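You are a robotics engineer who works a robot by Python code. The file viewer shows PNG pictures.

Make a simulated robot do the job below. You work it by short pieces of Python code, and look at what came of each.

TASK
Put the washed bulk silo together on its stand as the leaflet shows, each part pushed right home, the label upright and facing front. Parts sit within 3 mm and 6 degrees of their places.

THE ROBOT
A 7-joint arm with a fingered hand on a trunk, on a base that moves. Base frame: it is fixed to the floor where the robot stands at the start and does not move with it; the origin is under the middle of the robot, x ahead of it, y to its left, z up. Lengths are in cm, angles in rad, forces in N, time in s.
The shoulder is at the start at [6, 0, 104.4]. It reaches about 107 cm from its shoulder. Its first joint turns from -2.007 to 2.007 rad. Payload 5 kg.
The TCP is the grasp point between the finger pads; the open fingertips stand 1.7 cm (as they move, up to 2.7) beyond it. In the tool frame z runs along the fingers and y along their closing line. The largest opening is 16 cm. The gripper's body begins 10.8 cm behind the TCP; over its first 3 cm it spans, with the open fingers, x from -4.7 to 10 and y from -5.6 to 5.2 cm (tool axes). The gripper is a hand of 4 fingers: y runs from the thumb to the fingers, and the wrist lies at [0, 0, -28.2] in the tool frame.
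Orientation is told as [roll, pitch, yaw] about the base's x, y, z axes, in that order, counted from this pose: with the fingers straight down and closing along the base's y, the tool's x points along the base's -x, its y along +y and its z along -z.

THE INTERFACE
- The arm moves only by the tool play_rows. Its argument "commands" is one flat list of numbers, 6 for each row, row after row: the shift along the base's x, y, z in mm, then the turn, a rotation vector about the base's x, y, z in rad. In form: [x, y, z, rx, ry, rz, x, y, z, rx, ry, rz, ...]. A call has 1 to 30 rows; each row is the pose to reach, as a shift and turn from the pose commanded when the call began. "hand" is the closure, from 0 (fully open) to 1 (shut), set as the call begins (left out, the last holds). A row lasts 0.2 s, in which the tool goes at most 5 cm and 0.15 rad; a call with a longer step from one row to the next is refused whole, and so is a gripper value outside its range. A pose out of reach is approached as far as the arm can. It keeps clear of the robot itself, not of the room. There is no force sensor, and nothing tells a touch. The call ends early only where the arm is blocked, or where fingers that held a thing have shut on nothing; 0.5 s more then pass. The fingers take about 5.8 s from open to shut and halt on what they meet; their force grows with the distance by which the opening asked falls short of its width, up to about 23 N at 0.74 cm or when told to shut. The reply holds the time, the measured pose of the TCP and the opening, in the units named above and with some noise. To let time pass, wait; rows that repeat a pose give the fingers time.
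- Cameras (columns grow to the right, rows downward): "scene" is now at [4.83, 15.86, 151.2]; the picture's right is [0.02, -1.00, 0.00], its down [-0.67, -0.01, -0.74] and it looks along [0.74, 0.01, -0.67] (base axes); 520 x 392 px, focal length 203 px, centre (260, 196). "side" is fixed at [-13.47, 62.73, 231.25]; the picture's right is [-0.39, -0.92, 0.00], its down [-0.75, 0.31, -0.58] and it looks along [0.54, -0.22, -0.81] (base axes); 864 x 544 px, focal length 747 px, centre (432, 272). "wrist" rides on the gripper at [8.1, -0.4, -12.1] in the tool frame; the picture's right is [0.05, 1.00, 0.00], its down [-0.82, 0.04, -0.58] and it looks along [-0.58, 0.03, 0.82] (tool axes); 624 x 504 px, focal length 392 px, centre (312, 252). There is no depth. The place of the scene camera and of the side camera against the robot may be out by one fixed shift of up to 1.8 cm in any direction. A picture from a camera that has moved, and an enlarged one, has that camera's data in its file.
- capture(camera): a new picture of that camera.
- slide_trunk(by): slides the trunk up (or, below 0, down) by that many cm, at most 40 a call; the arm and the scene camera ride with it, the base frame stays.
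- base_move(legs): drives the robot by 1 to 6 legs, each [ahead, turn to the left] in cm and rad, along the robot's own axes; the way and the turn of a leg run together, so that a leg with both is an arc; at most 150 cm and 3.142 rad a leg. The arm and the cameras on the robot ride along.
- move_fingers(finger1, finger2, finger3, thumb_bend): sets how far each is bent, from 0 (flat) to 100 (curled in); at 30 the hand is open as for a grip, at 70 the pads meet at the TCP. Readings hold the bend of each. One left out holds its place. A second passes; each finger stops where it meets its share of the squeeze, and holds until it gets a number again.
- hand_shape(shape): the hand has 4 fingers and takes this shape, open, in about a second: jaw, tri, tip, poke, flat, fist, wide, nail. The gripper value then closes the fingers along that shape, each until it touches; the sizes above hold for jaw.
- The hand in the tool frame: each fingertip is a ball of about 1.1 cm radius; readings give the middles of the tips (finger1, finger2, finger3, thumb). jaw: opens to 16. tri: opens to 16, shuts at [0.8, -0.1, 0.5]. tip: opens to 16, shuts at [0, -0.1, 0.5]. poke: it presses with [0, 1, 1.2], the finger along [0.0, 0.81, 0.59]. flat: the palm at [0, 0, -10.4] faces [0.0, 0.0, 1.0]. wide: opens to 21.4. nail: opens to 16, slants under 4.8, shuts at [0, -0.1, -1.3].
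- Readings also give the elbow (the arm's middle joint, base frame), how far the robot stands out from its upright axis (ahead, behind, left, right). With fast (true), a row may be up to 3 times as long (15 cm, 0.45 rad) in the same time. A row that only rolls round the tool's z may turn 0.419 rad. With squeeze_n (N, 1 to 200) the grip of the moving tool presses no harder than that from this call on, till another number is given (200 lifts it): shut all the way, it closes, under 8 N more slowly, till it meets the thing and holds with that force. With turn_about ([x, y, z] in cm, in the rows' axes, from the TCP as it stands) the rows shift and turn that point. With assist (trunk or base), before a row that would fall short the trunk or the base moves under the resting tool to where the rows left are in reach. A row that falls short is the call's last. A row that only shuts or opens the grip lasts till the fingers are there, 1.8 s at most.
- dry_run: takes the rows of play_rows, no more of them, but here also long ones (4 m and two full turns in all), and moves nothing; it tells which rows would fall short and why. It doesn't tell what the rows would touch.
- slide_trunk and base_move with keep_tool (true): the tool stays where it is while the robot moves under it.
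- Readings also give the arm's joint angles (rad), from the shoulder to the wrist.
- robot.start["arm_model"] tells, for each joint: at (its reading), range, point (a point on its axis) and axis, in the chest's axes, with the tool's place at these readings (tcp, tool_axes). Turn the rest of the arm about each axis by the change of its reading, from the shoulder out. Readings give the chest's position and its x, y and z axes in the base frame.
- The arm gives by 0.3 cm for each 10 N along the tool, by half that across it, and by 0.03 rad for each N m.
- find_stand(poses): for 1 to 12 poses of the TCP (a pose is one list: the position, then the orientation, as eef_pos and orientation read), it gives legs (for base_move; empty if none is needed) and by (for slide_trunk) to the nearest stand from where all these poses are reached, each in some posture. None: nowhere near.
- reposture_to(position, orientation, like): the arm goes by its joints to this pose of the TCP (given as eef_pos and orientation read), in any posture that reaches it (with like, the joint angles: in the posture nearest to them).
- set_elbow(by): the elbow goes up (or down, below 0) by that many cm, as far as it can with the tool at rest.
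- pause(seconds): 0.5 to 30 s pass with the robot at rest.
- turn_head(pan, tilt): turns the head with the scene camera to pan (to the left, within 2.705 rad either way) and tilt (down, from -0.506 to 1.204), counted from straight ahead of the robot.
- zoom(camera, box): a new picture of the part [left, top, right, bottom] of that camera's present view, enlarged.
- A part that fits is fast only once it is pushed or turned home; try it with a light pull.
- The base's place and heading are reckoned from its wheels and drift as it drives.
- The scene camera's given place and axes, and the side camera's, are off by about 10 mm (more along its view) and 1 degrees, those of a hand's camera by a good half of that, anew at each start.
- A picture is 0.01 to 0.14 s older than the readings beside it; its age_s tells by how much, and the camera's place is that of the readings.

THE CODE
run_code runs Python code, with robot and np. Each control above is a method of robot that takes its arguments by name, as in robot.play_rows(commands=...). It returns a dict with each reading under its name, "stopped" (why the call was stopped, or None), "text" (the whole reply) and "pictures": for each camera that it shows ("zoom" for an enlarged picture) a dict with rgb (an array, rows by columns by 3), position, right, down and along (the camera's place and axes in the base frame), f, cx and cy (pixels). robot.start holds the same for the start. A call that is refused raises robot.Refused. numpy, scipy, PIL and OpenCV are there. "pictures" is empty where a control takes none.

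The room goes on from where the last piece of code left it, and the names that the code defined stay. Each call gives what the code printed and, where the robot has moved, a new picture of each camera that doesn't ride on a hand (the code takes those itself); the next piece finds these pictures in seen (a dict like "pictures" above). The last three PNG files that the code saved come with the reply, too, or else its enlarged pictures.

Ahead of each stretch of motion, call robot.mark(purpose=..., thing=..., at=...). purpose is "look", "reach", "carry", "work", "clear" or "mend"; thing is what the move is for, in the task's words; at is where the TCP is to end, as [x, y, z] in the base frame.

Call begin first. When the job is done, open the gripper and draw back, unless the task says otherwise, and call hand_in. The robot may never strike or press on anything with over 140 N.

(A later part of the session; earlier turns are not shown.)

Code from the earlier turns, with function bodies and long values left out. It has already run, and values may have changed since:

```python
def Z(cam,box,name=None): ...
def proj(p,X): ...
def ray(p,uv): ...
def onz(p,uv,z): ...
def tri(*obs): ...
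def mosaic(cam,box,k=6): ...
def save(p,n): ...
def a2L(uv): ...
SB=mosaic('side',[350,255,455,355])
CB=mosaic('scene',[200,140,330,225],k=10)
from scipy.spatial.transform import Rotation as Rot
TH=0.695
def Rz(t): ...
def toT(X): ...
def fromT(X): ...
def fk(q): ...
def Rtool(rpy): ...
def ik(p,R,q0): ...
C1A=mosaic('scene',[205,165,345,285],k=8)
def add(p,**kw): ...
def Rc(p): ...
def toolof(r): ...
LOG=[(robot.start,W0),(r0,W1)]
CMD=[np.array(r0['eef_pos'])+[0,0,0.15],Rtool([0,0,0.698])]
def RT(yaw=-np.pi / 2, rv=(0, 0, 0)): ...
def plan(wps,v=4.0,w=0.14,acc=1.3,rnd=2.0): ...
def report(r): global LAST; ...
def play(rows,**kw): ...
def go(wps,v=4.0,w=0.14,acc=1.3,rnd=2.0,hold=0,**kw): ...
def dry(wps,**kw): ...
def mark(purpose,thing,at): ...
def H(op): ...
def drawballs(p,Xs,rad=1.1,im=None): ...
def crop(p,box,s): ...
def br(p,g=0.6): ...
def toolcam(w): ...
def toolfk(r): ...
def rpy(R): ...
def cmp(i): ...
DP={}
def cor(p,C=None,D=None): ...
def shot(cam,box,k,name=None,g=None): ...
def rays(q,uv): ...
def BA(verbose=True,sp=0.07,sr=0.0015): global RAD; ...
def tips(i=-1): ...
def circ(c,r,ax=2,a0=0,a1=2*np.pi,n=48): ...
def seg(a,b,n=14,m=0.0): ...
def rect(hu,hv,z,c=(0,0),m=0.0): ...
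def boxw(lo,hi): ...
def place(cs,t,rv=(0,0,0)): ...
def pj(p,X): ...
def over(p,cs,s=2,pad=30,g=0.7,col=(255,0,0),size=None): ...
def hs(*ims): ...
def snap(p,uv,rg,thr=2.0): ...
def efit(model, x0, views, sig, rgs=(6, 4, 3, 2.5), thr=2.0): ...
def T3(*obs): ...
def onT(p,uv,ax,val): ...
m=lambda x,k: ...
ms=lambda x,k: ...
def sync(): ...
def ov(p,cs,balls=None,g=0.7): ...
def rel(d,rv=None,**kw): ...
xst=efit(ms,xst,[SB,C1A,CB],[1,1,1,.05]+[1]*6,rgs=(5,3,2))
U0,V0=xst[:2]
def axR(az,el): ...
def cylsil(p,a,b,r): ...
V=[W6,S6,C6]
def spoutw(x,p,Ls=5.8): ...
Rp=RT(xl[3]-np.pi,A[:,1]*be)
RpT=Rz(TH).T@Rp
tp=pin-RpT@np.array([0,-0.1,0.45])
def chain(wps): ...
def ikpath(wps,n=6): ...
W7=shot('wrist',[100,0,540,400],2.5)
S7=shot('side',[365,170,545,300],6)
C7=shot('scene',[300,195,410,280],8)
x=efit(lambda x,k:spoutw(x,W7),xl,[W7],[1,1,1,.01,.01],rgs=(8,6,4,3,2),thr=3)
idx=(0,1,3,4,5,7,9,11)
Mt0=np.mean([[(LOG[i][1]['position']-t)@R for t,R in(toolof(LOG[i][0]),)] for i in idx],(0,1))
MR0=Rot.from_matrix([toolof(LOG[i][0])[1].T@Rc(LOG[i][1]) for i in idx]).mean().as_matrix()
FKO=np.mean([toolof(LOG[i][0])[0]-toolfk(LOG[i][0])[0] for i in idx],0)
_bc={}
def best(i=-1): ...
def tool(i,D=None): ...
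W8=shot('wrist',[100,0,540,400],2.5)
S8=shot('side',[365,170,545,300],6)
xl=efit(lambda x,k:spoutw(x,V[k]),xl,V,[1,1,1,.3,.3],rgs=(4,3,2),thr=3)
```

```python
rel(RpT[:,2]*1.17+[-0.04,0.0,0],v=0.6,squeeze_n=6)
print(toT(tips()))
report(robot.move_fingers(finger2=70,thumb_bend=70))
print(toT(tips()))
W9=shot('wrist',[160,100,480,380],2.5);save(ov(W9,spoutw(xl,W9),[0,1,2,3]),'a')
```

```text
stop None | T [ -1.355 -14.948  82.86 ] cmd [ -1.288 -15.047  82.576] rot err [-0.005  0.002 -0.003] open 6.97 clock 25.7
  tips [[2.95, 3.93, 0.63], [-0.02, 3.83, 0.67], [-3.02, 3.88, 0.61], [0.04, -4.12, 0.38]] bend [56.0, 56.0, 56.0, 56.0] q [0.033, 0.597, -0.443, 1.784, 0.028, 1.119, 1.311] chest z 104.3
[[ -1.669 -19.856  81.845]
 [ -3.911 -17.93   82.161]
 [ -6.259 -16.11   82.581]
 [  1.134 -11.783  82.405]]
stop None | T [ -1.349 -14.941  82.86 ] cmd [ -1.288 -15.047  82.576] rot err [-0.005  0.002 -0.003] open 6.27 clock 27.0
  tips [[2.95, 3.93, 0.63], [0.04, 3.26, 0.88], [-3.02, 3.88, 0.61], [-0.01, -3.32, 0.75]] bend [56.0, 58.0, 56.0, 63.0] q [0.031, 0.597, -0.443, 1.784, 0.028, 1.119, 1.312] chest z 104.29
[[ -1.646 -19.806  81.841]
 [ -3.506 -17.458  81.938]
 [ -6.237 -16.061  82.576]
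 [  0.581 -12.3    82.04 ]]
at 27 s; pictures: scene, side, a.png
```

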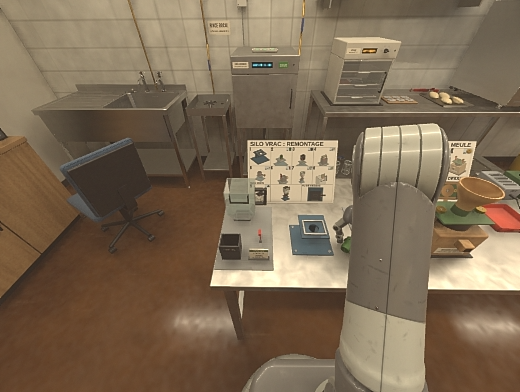

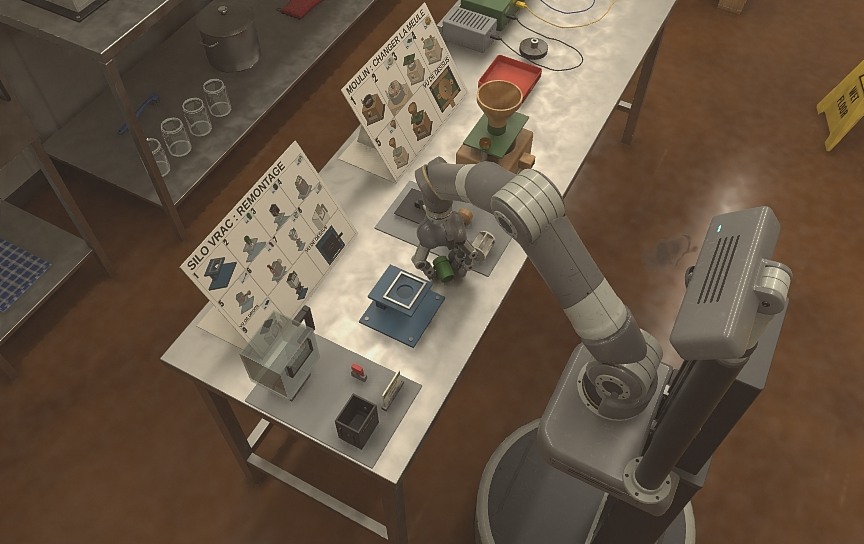

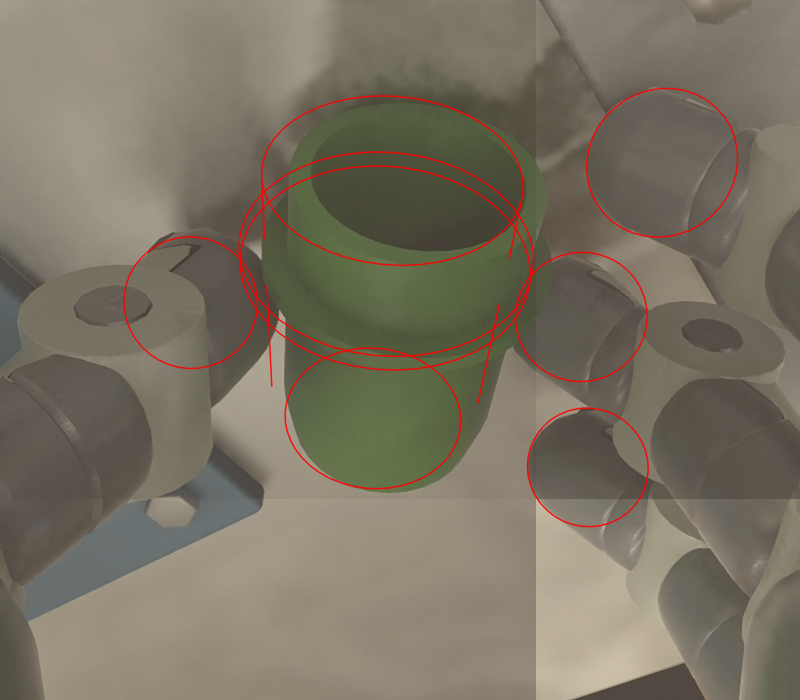

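```python
report(robot.pause(seconds=1.0))
print(toT(tips()))
W9=shot('wrist',[160,100,480,380],2.5);S9=shot('side',[405,220,505,300],6)
def spoutv(x,p,Ls=5.8):
    # only edges that face the camera
    R=axR(x[3],x[4]);t=np.array(x[:3]);z=R[:,2];o=(toT(cor(p)['position'])-t)@R;a=np.arctan2(o[1],o[0]);h=1.45
    if o[2]>0: cs=[circ((0,0,0),1.585),circ((0,0,0),1.9),circ((0,0,-Ls),1.68,2,a-1,a+1)]
    else: cs=[circ((0,0,0),1.9,2,a-h,a+h),circ((0,0,-1.7),2.3,2,a-h,a+h),circ((0,0,-Ls),1.68)]
    return [c@R.T+t for c in cs]+cylsil(p,t-z*2.8,t-z*4.8,1.9)
V2=[W9,S9]
x9=efit(lambda x,k:spoutv(x,V2[k]),xl+[-.2,-.25,0,0,0],V2,[1,1,1,.3,.3],rgs=(12,8,6,4,3,2),thr=2)
save(hs(ov(W9,spoutv(x9,W9),[1,3]),over(S9,spoutv(x9,S9),pad=80,size=700)),'a')
print((toT(tips())-x9[:3])@axR(x9[3],x9[4]))
```

```text
stop None | T [ -1.336 -14.925  82.87 ] cmd [ -1.288 -15.047  82.576] rot err [-0.005  0.002 -0.003] open 5.71 clock 28.2
  tips [[2.95, 3.93, 0.63], [0.0, 3.03, 0.83], [-3.02, 3.88, 0.61], [0.05, -2.72, 0.79]] bend [56.0, 60.0, 56.0, 65.0] q [0.033, 0.597, -0.443, 1.784, 0.028, 1.119, 1.311] chest z 104.29
[[ -1.658 -19.839  81.847]
 [ -3.399 -17.29   81.998]
 [ -6.248 -16.093  82.583]
 [  0.238 -12.836  82.005]]
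fit [  0.508 -16.954  82.449  -0.709   0.14 ] [(136, 0.28), (136, 0.51)]
[[ 0.628 -3.6    0.149]
 [ 0.061 -2.8   -2.782]
 [-0.929 -3.747 -5.613]
 [ 0.035  2.949 -2.92 ]]
at 28 s; pictures: scene, side, a.png
```

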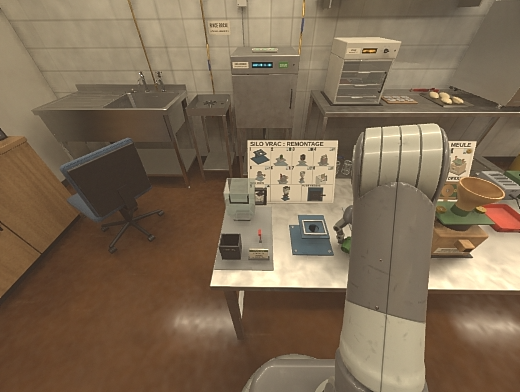

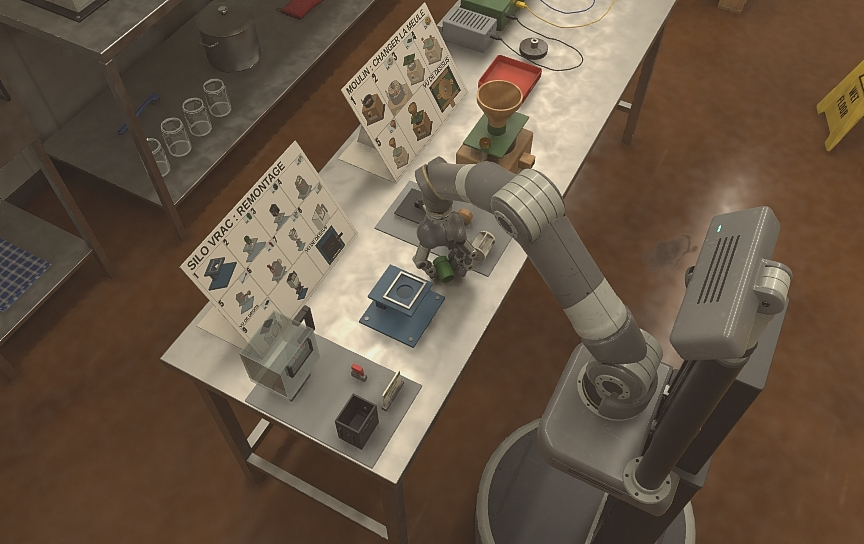

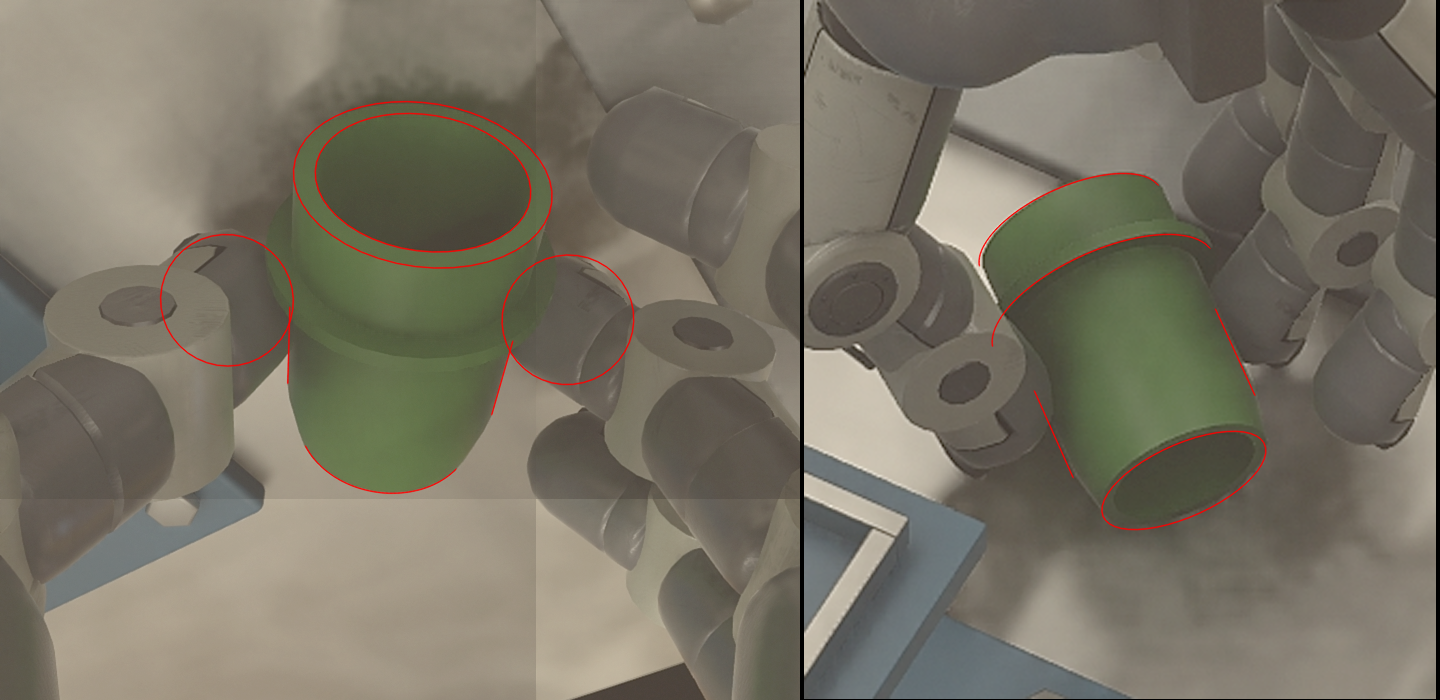

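```python
def toolT(i=-1):
    t,R=tool(i%len(LOG));return toT(t),Rz(TH).T@R
def intool(x,i):
    t,R=toolT(i);z=axR(x[3],x[4])[:,2];return (x[:3]-2.85*z-t)@R,z@R
def fromtool(g,i=-1):
    t,R=toolT(i);z=R@g[1];return np.r_[t+R@g[0]+2.85*z,np.arctan2(z[1],z[0]),np.arcsin(z[2])]
x9w=efit(lambda x,k:spoutv(x,W9),x9,[W9],[1,1,1,.3,.3],rgs=(4,3,2));g9=intool(x9w,W9['i']);print(g9)
mark('mend','spout',(U0,V0,91))
rel((0,0,2.0),v=0.7)
W10=shot('wrist',[160,100,480,380],2.5)
x10=efit(lambda x,k:spoutv(x,W10),fromtool(g9),[W10],[1,1,1,.3,.3],rgs=(8,6,4,3,2));g10=intool(x10,-1);print(g10)
save(hs(br(W9,.7),ov(W10,spoutv(x10,W10),[1,3])),'a')
```

```text
fit [  0.462 -16.921  82.369  -0.71    0.136] [(136, 0.26)]
(array([-0.038,  0.231,  0.837]), array([ 0.967,  0.035, -0.253]))
stop None | T [ -1.373 -14.985  84.56 ] cmd [ -1.288 -15.047  84.576] rot err [ 0.001  0.001 -0.001] open 5.73 clock 29.3
  tips [[2.95, 3.93, 0.63], [0.0, 3.03, 0.83], [-3.02, 3.88, 0.61], [0.05, -2.72, 0.79]] bend [56.0, 59.0, 56.0, 66.0] q [0.031, 0.569, -0.45, 1.773, 0.002, 1.166, 1.3] chest z 104.29
fit [  0.458 -16.981  84.142  -0.709   0.131] [(146, 0.23)]
(array([-0.037,  0.247,  0.862]), array([ 0.967,  0.035, -0.252]))
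at 29 s; pictures: scene, side, a.png
```

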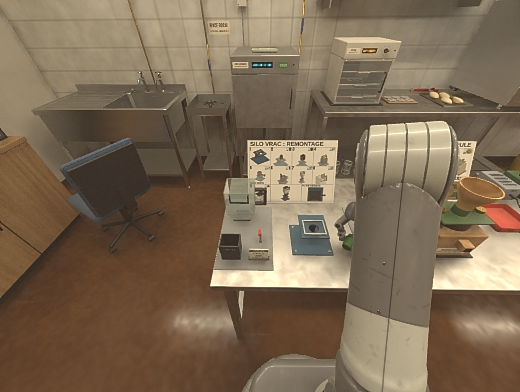

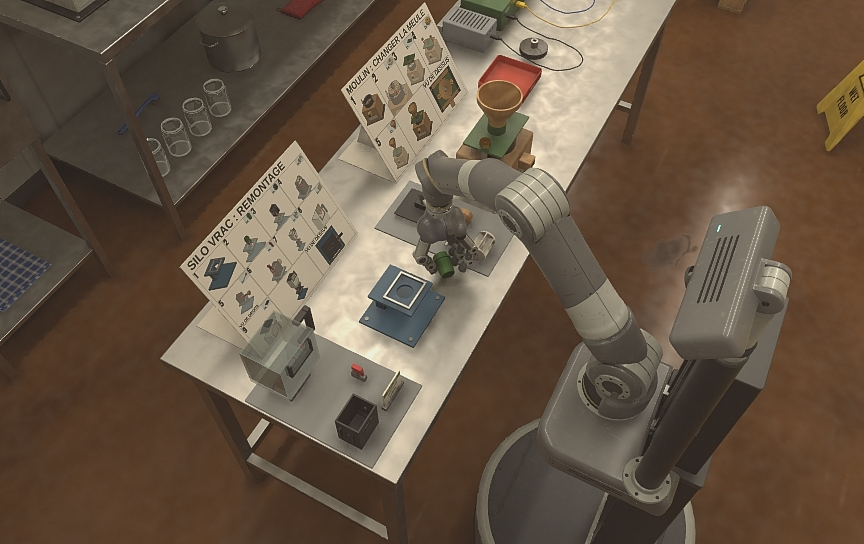

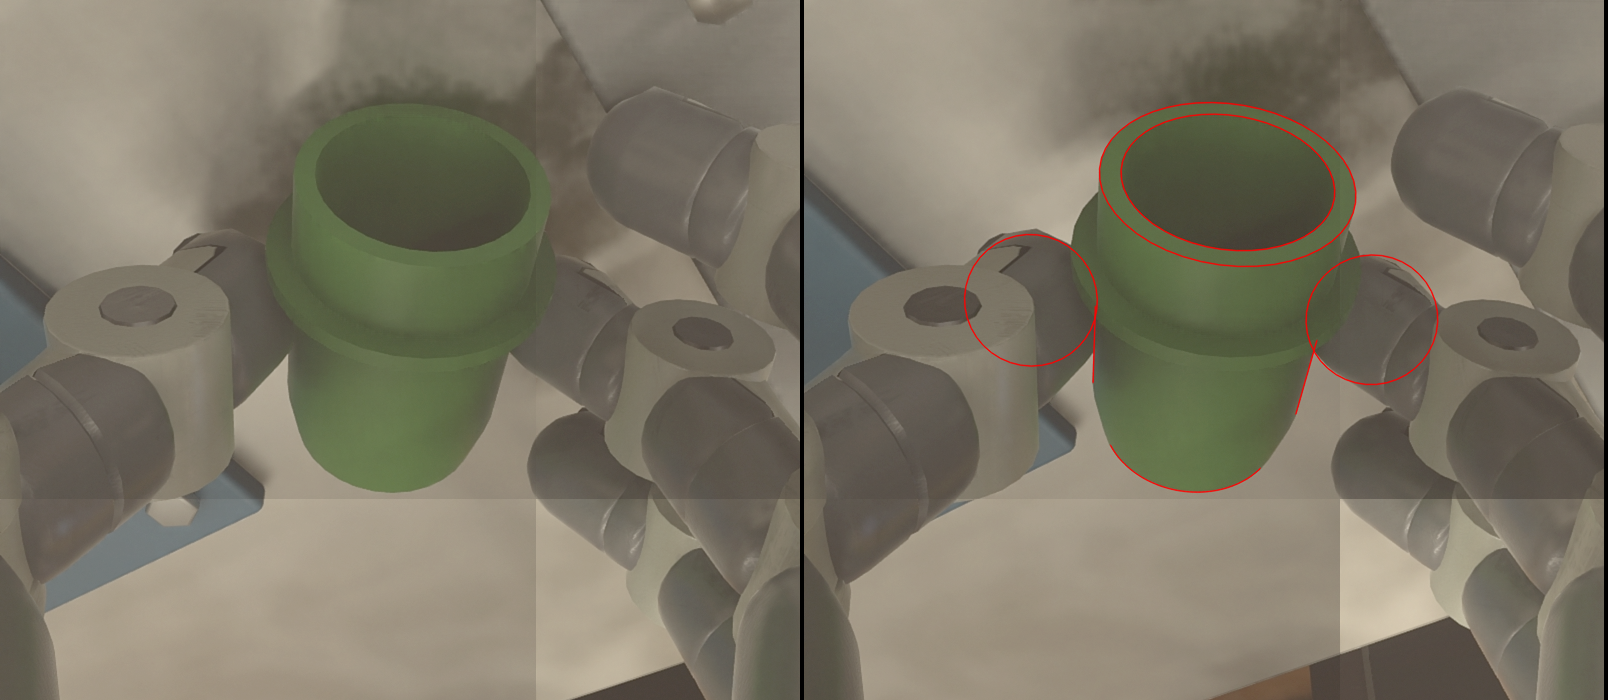

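```python
def upright(g,az):
    # tool axes (table frame) that put the spout's axis up with the tool pointing to azimuth az
    a=g[1]/np.linalg.norm(g[1]);f=np.array([0,0,1.])-a*a[2];f/=np.linalg.norm(f)
    F=np.array([np.cos(az),np.sin(az),0]);Zv=np.array([0,0,1.])
    return np.c_[F,np.cross(Zv,F),Zv]@np.c_[f,np.cross(a,f),a].T
xst=efit(ms,xst,[SB,C1A,CB],[1,1,1,.05]+[1]*6,rgs=(5,3,2));U0,V0=xst[:2];ZP=xst[2]-xst[8]
Rf=upright(g10,0.8);pf=np.array([U0,V0,ZP+2.95+4])-Rf@g10[0]
p0=toT(CMD[0]);chain([(p0+[0,0,8],CMD[1]),(pf,Rz(TH)@Rf),(pf-[0,0,5.5],Rz(TH)@Rf)])
rel((0,0,8.5),v=2.2,acc=1.0)
report(robot.move_fingers(finger3=18))
W11=shot('wrist',[160,100,480,380],2.5)
x11=efit(lambda x,k:spoutv(x,W11),fromtool(g10),[W11],[1,1,1,.3,.3],rgs=(8,6,4,3,2));g11=intool(x11,-1);print(g11)
save(ov(W11,spoutv(x11,W11),[1,3]),'a')
```

```text
fit [ 1.22  -0.976 89.565 -0.01   3.446  4.153  2.987  3.691  0.795  1.975] [(160, 0.03), (160, 0.25), (156, 0.24)]
every row is in reach
fingertips at the last pose, as now bent (base frame): [[83.0, 31.5, 93.3], [82.1, 31.1, 90.3], [83.0, 30.0, 87.5], [76.4, 31.3, 90.2]]
stop None | T [ -1.351 -15.069  93.26 ] cmd [ -1.288 -15.047  93.076] rot err [ 0.001  0.    -0.001] open 5.74 clock 31.2
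  tips [[2.95, 3.93, 0.63], [0.0, 3.03, 0.83], [-3.02, 3.88, 0.61], [0.05, -2.72, 0.79]] bend [56.0, 59.0, 56.0, 66.0] q [0.002, 0.454, -0.487, 1.702, -0.136, 1.381, 1.279] chest z 104.29
stop None | T [ -1.331 -15.06   93.24 ] cmd [ -1.288 -15.047  93.076] rot err [ 0.001  0.    -0.001] open 5.74 clock 32.2
  tips [[2.95, 3.93, 0.63], [0.0, 3.03, 0.83], [-3.01, 5.06, 0.63], [0.05, -2.72, 0.79]] bend [56.0, 59.0, 50.0, 66.0] q [0.002, 0.456, -0.487, 1.702, -0.136, 1.382, 1.279] chest z 104.29
fit [  0.442 -16.971  92.675  -0.709   0.129] [(151, 0.25)]
(array([-0.043,  0.247,  0.872]), array([ 0.967,  0.035, -0.252]))
at 32 s; pictures: scene, side, a.png
```

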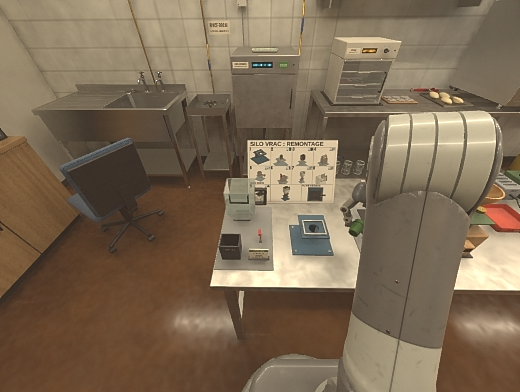

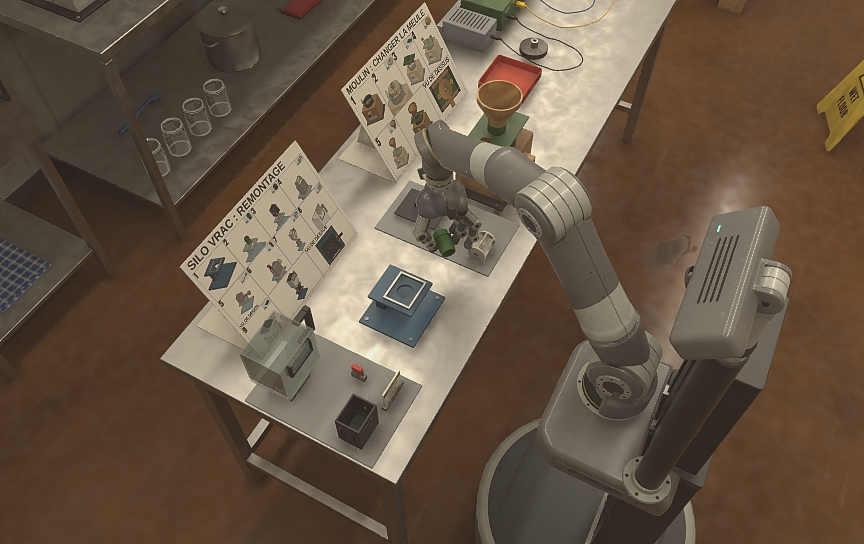

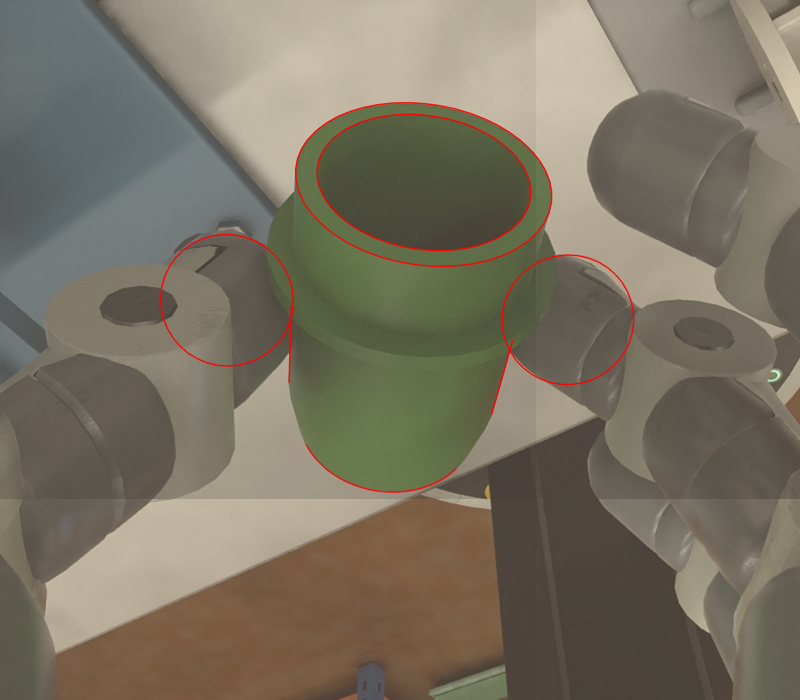

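```python
pf=np.array([U0,V0,ZP+2.95+3])-Rf@g11[0]
from scipy.spatial.transform import Slerp
def slerp(R0,R1,s): return Rot.from_rotvec(Rot.from_matrix(R1@R0.T).as_rotvec()*s).as_matrix()@R0
p0=toT(CMD[0])
go([((p0+pf)/2+[0,0,2],slerp(CMD[1],Rz(TH)@Rf,.5)),(pf,Rz(TH)@Rf)],v=2.5,w=0.095,acc=0.7)
W12=shot('wrist',[140,80,500,440],2.5);S12=shot('side',[350,215,470,345],6);C12=shot('scene',[285,185,360,260],8)
V3=[W12,S12,C12]
def spoutu(x,p,Ls=5.8):
    # x: top centre, lean along u and v
    R=Rot.from_rotvec([-x[4],x[3],0]).as_matrix();t=np.array(x[:3]);z=R[:,2];o=(toT(cor(p)['position'])-t)@R;a=np.arctan2(o[1],o[0])
    cs=[circ((0,0,0),1.585),circ((0,0,0),1.9),circ((0,0,-Ls),1.68,2,a-1,a+1)]
    return [c@R.T+t for c in cs]+cylsil(p,t-z*2.8,t-z*4.8,1.9)
t,R=toolT();z=R@g11[1];xu=np.r_[t+R@g11[0]+2.85*z,z[0],z[1]];print(xu)
st=ms(xst,0)
save(ov(W12,spoutu(xu,W12)+st),'a');save(hs(ov(S12,spoutu(xu,S12)+st),ov(C12,spoutu(xu,C12)+st)),'b');print(toT(tips()))
```

```text
stop None | T [ 0.424 -1.29  94.92 ] cmd [ 0.459 -1.402 94.974] rot err [-0.002  0.    -0.006] open 5.74 clock 37.6
  tips [[2.95, 3.93, 0.63], [0.0, 3.03, 0.83], [-2.98, 5.15, 0.72], [0.05, -2.72, 0.79]] bend [56.0, 59.0, 49.0, 66.0] q [0.538, 0.471, -0.133, 2.3, 1.133, 1.604, -1.696] chest z 104.29
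[ 1.111 -0.902 97.508  0.001  0.002]
[[ 4.045 -3.01  97.745]
 [ 3.087 -2.858 94.81 ]
 [ 4.086 -5.021 92.034]
 [-1.068  1.114 94.663]]
at 38 s; pictures: scene, side, a.png, b.png
```

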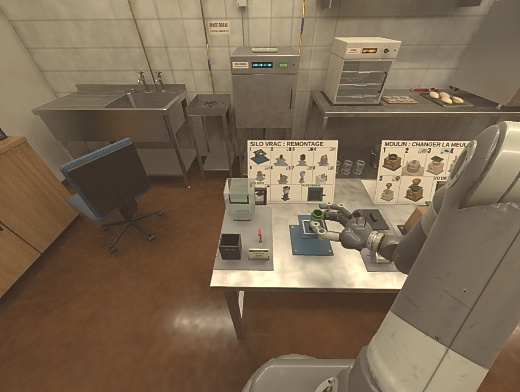

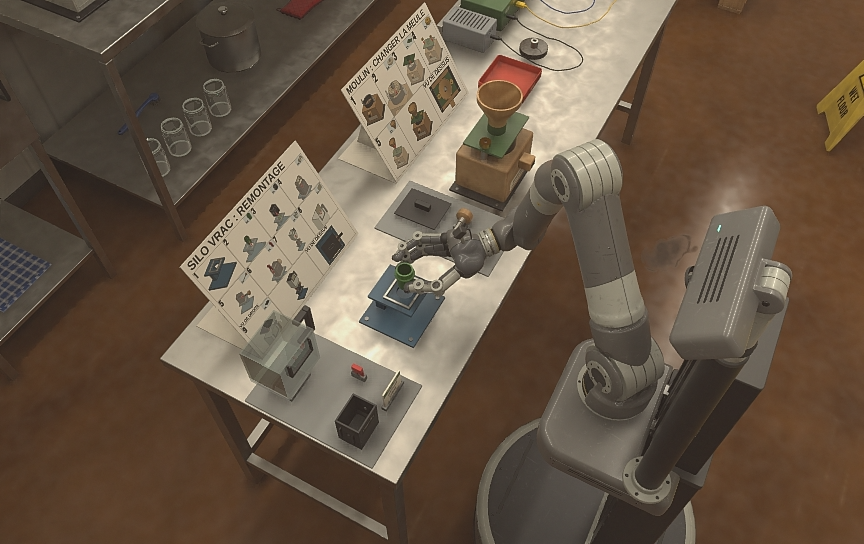

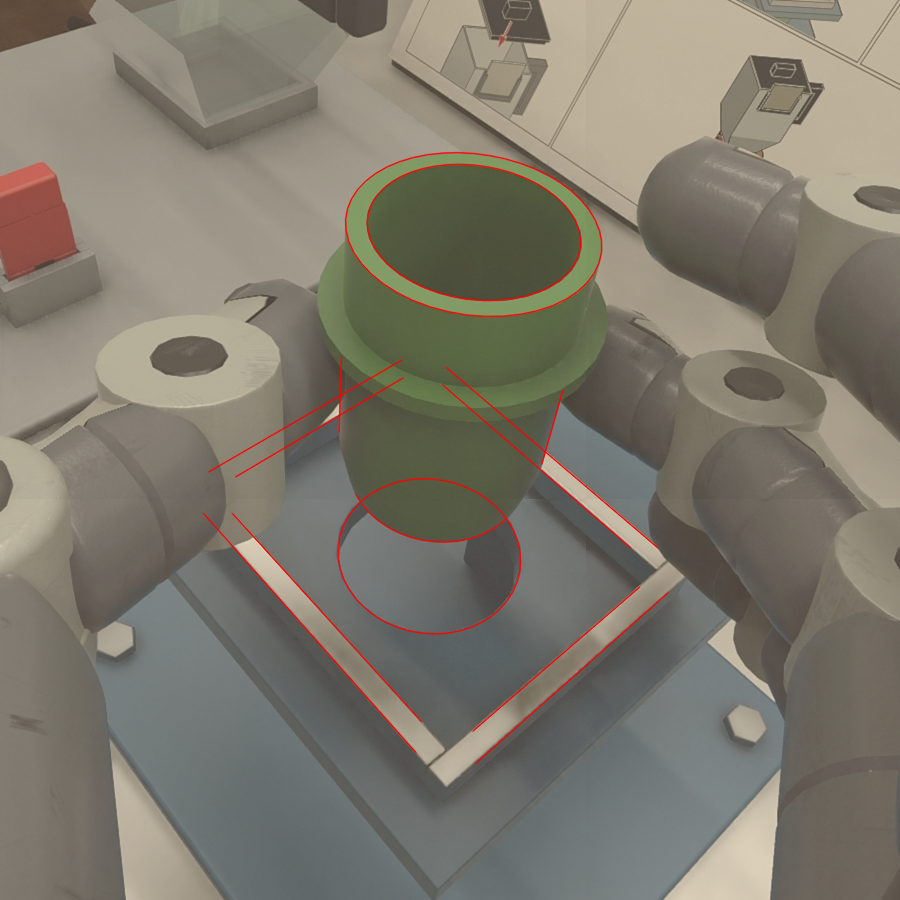

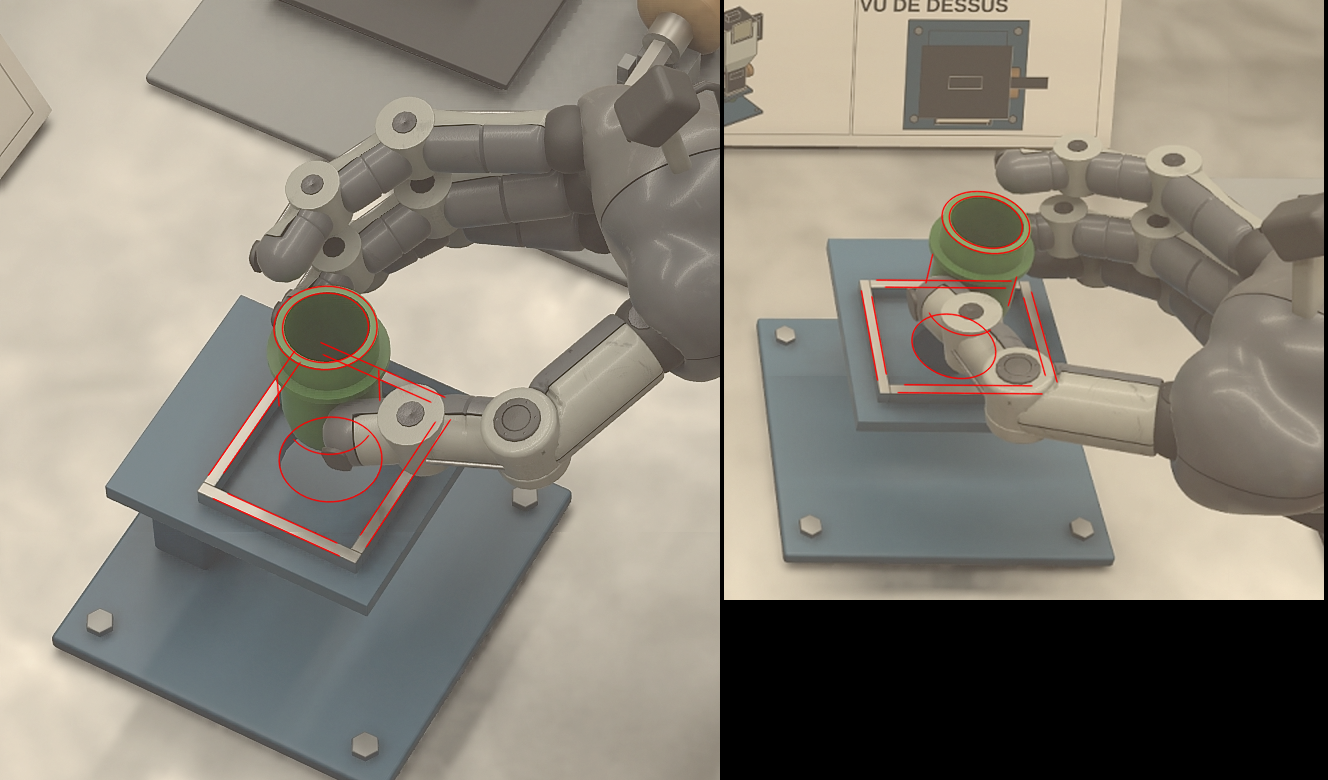

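```python
report(robot.move_fingers(finger3=15))
report(robot.pause(seconds=2.0))
```

```text
stop None | T [ 0.417 -1.283 94.92 ] cmd [ 0.459 -1.402 94.974] rot err [-0.003  0.002 -0.007] open 5.74 clock 38.6
  tips [[2.95, 3.93, 0.63], [0.0, 3.03, 0.83], [-3.01, 6.47, 0.76], [0.05, -2.72, 0.79]] bend [56.0, 59.0, 43.0, 66.0] q [0.538, 0.469, -0.133, 2.3, 1.133, 1.604, -1.695] chest z 104.29
stop None | T [ 0.417 -1.283 94.92 ] cmd [ 0.459 -1.402 94.974] rot err [-0.003  0.002 -0.007] open 5.74 clock 40.6
  tips [[2.95, 3.93, 0.63], [0.0, 3.03, 0.83], [-3.04, 6.62, 0.58], [0.05, -2.72, 0.79]] bend [56.0, 59.0, 42.0, 66.0] q [0.538, 0.471, -0.133, 2.3, 1.133, 1.604, -1.695] chest z 104.29
at 41 s; pictures: scene, side
```

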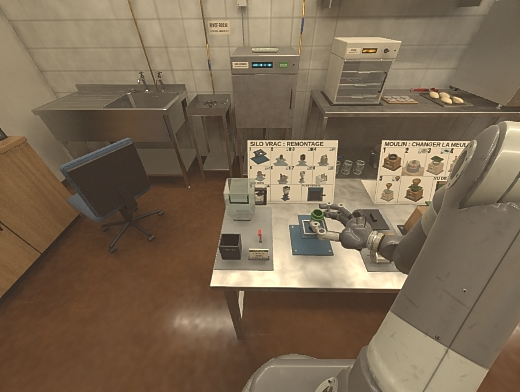

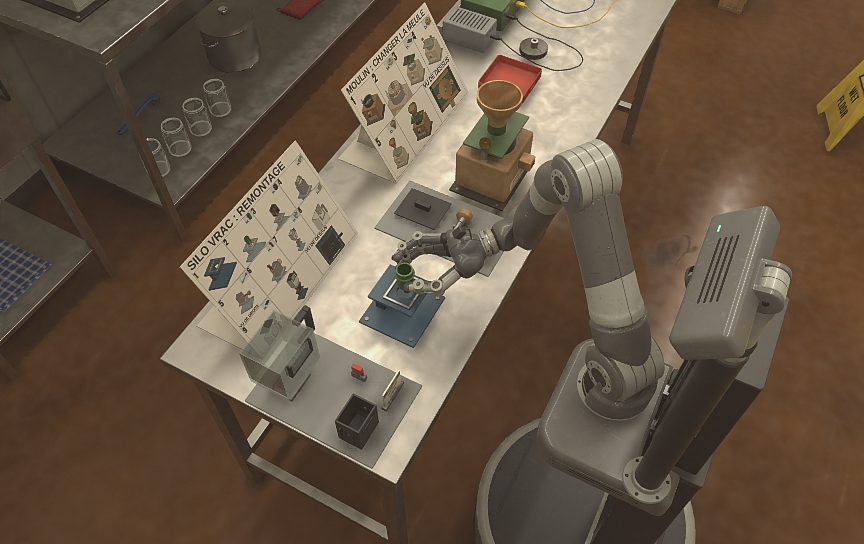

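```python
for k in range(3):
    r=robot.move_fingers(finger3=15)
    if r['fingertips'][2][1]>8.9: break
report(r);print(toT(tips()))
S13=shot('side',[350,215,470,345],6);C13=shot('scene',[285,185,360,260],8);W13=shot('wrist',[140,80,500,440],2.5)
V3=[W13,S13,C13]
xu=efit(lambda x,k:spoutu(x,V3[k])[:(5 if k==0 else 2)],xu,V3,[1,1,1,.05,.05],rgs=(4,3,2));print(xu[:2]-[U0,V0])
assert toT(tips())[2,1]<-7.5
du,dv=np.array([U0,V0])-(xu[:2]-5*xu[3:5]);print(du,dv);assert abs(du)<.3 and abs(dv)<.3
p0=toT(CMD[0])
go([p0+[du,dv,-1.5],p0+[du,dv,-4.15]],v=0.7,acc=0.5,rnd=0.3)
S14=shot('side',[350,215,470,345],6);C14=shot('scene',[285,185,360,260],8);W14=shot('wrist',[140,80,500,440],2.5)
V3=[W14,S14,C14]
xu2=efit(lambda x,k:spoutu(x,V3[k])[:2],xu+[du,dv,-4.15,0,0],V3,[1,1,1,.05,.05],rgs=(6,4,3,2))
save(ov(W14,spoutu(xu2,W14)+st),'a');save(hs(ov(S14,[]),ov(C14,[])),'b');print(toT(tips()))
```

```text
stop None | T [ 0.417 -1.283 94.92 ] cmd [ 0.459 -1.402 94.974] rot err [-0.003  0.002 -0.007] open 5.74 clock 43.4
  tips [[2.95, 3.93, 0.63], [0.0, 3.03, 0.83], [-2.97, 8.26, 0.44], [0.05, -2.72, 0.79]] bend [56.0, 59.0, 34.0, 66.0] q [0.538, 0.471, -0.133, 2.3, 1.133, 1.604, -1.695] chest z 104.29
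[[ 4.038 -3.01  97.742]
 [ 3.076 -2.858 94.809]
 [ 6.118 -7.372 92.221]
 [-1.077  1.117 94.666]]
fit [ 1.088 -0.926 97.528  0.003  0.001] [(162, 0.25), (95, 0.25), (96, 0.26)]
[-0.131  0.05 ]
Traceback (most recent call last):
  File "code32", line 9, in <module>
    assert toT(tips())[2,1]<-7.5
           ^^^^^^^^^^^^^^^^^^^^^
AssertionError
at 43 s; pictures: scene, side, 304_zoom.png, 305_zoom.png, 306_zoom.png
```

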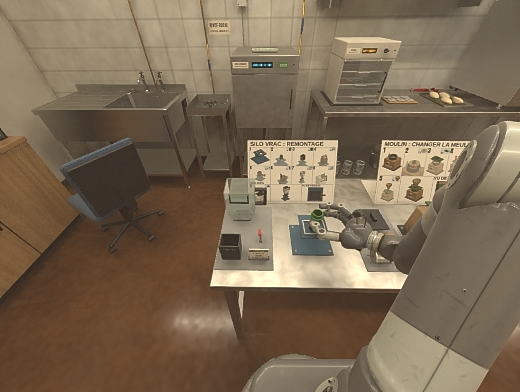

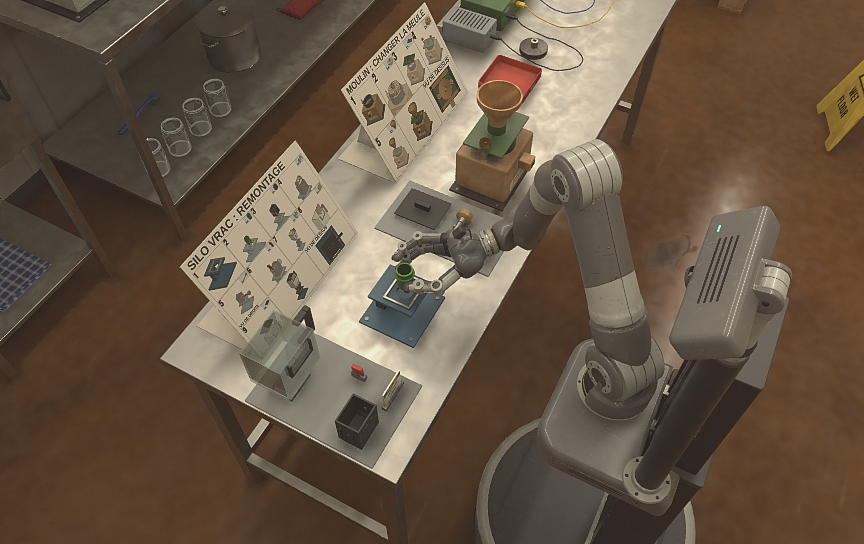

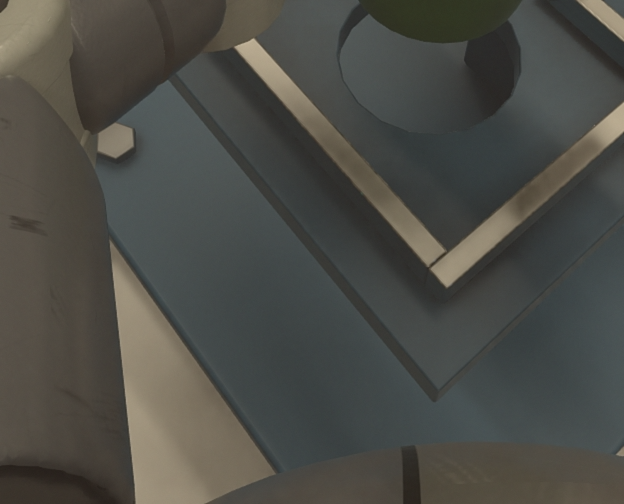

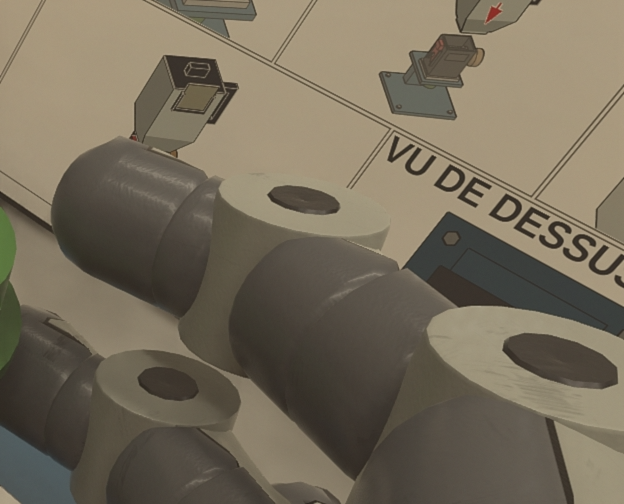

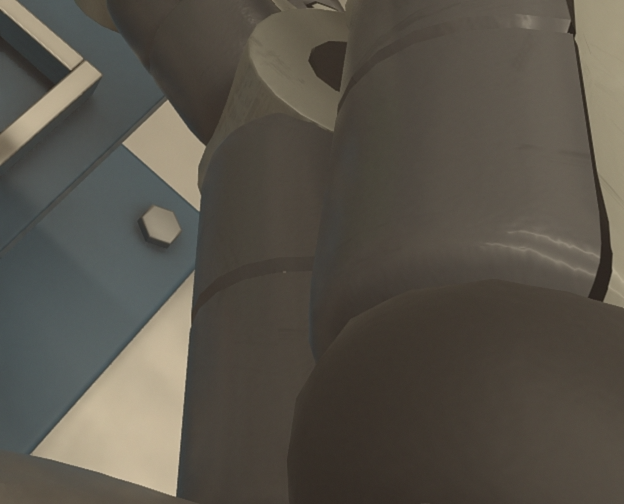

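```python
report(robot.move_fingers(finger3=10));print(toT(tips()))
assert toT(tips())[2,1]<-7.35
du,dv=np.array([U0,V0])-(xu[:2]-5*xu[3:5]);print(du,dv)
p0=toT(CMD[0])
go([p0+[du,dv,-1.5],p0+[du,dv,-4.15]],v=0.7,acc=0.5,rnd=0.3)
S14=shot('side',[350,215,470,345],6);C14=shot('scene',[285,185,360,260],8);W14=shot('wrist',[140,80,500,440],2.5)
V3=[W14,S14,C14]
xu2=efit(lambda x,k:spoutu(x,V3[k])[:2],xu+[du,dv,-4.15,0,0],V3,[1,1,1,.05,.05],rgs=(6,4,3,2))
save(hs(ov(W14,spoutu(xu2,W14)+st),ov(S14,[])),'a');print(toT(tips()))
```

```text
stop None | T [ 0.417 -1.283 94.92 ] cmd [ 0.459 -1.402 94.974] rot err [-0.003  0.002 -0.007] open 5.74 clock 44.4
  tips [[2.95, 3.93, 0.63], [0.0, 3.03, 0.83], [-3.02, 8.9, 0.21], [0.05, -2.72, 0.79]] bend [56.0, 59.0, 31.0, 66.0] q [0.538, 0.471, -0.133, 2.3, 1.133, 1.604, -1.695] chest z 104.29
[[ 4.038 -3.01  97.742]
 [ 3.076 -2.858 94.809]
 [ 6.415 -7.985 92.254]
 [-1.077  1.117 94.666]]
0.1442195231919723 -0.04590133169056665
stop None | T [ 0.534 -1.408 90.81 ] cmd [ 0.604 -1.448 90.824] rot err [ 0.     0.001 -0.007] open 5.75 clock 46.5
  tips [[2.95, 3.93, 0.63], [0.0, 3.03, 0.83], [-3.02, 8.9, 0.21], [0.05, -2.72, 0.79]] bend [56.0, 59.0, 31.0, 66.0] q [0.552, 0.581, -0.113, 2.281, 1.162, 1.609, -1.791] chest z 104.29
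fit [ 1.275 -0.955 93.436  0.079 -0.016] [(48, 0.66), (67, 0.57), (79, 0.3)]
[[ 4.25  -3.033 93.737]
 [ 3.293 -2.876 90.802]
 [ 6.636 -8.    88.246]
 [-0.86   1.099 90.658]]
at 46 s; pictures: scene, side, a.png
```

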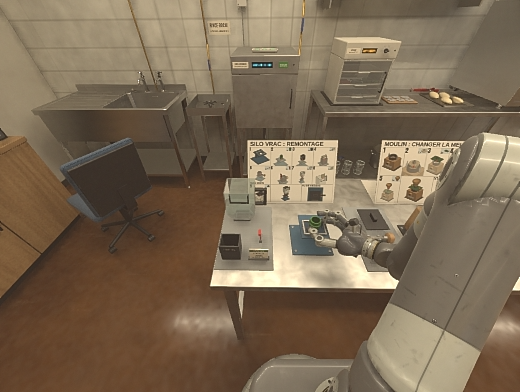

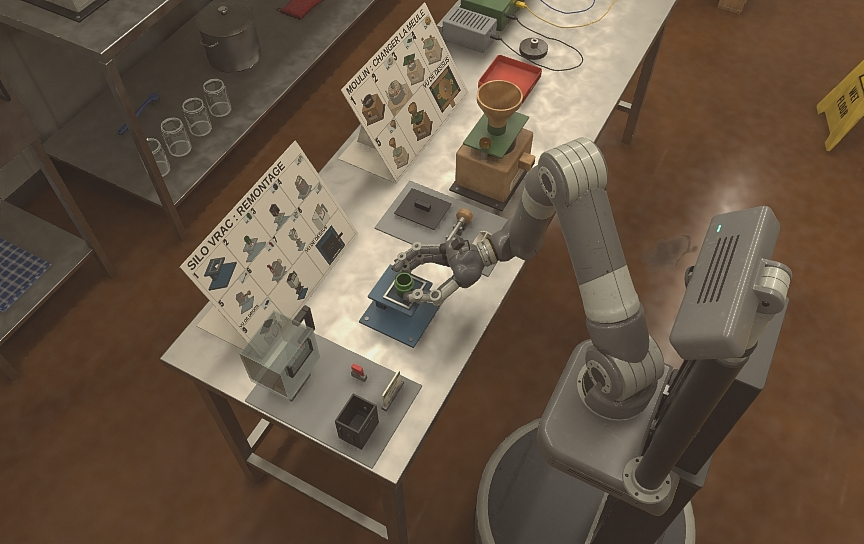

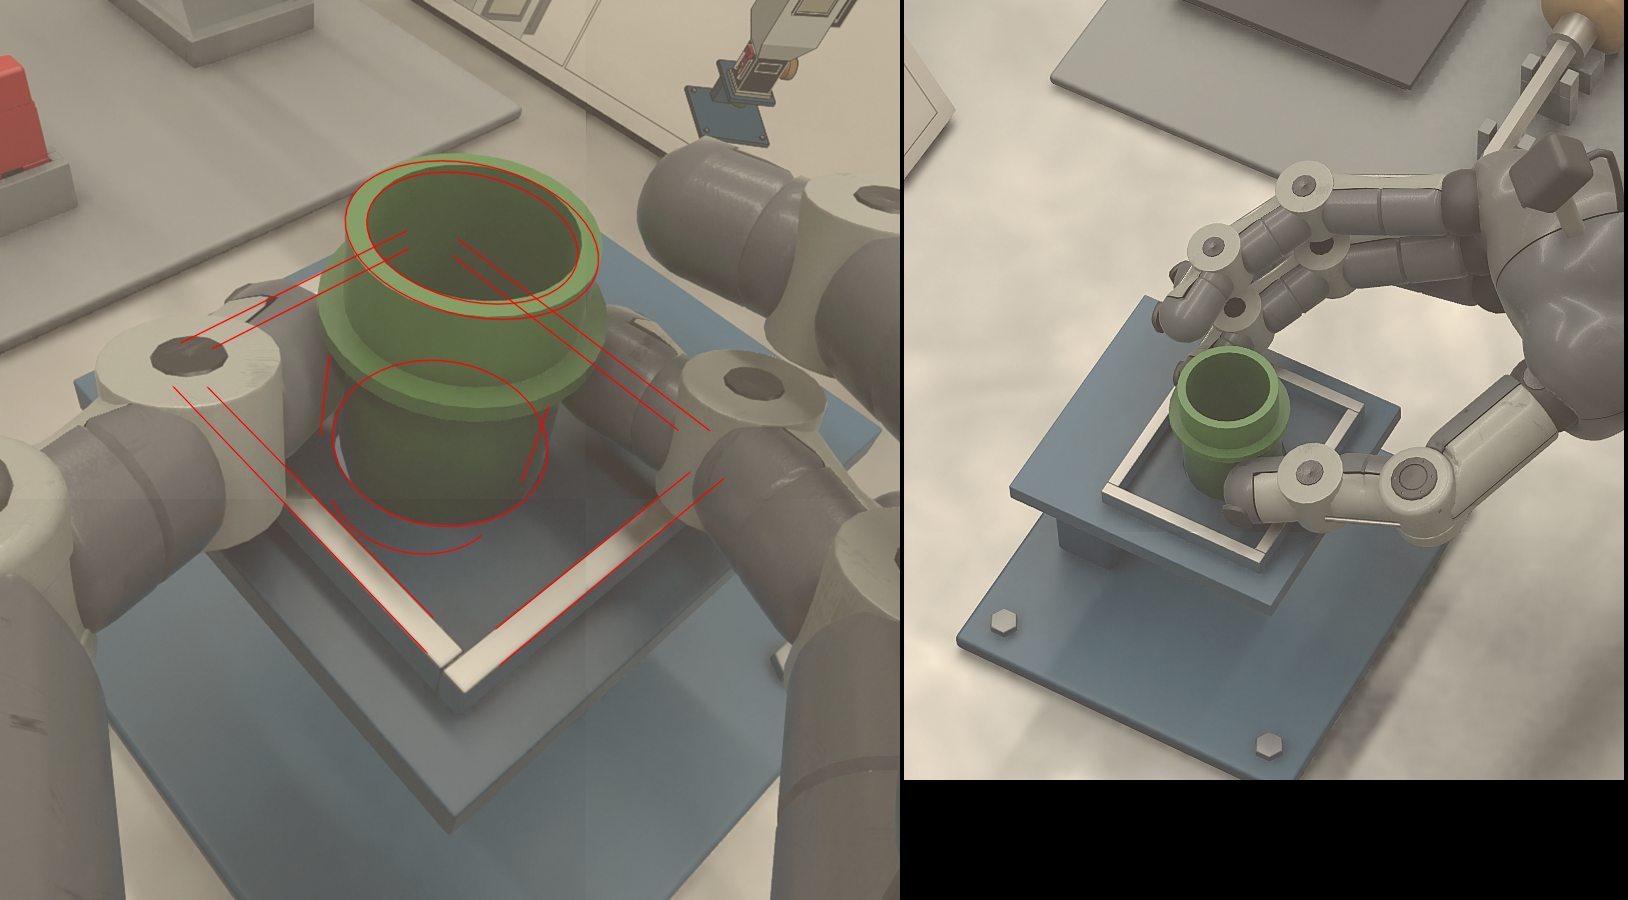

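```python
mark('clear','spout',toT(CMD[0])+[0,0,8])
report(robot.move_fingers(finger2=54,thumb_bend=55))
S14=shot('side',[350,215,470,345],6);C14=shot('scene',[285,185,360,260],8);W14=shot('wrist',[140,80,500,440],2.5)
home=[U0,V0,ZP+1.7,0,0]
save(hs(ov(W14,spoutu(home,W14)[:2]),ov(S14,spoutu(home,W14)[:2])),'a');print(toT(tips()))
```

```text
stop None | T [ 0.587 -1.516 91.06 ] cmd [ 0.604 -1.448 90.824] rot err [0.003 0.002 0.002] open 6.45 clock 47.8
  tips [[2.95, 3.93, 0.63], [0.09, 3.99, 0.93], [-2.93, 9.75, 0.1], [0.02, -3.38, 0.61]] bend [56.0, 55.0, 25.0, 61.0] q [0.553, 0.583, -0.113, 2.272, 1.15, 1.614, -1.784] chest z 104.29
[[ 4.325 -3.091 93.816]
 [ 4.137 -3.507 90.976]
 [ 7.293 -8.667 88.447]
 [-1.427  1.332 90.754]]
at 48 s; pictures: scene, side, a.png
```

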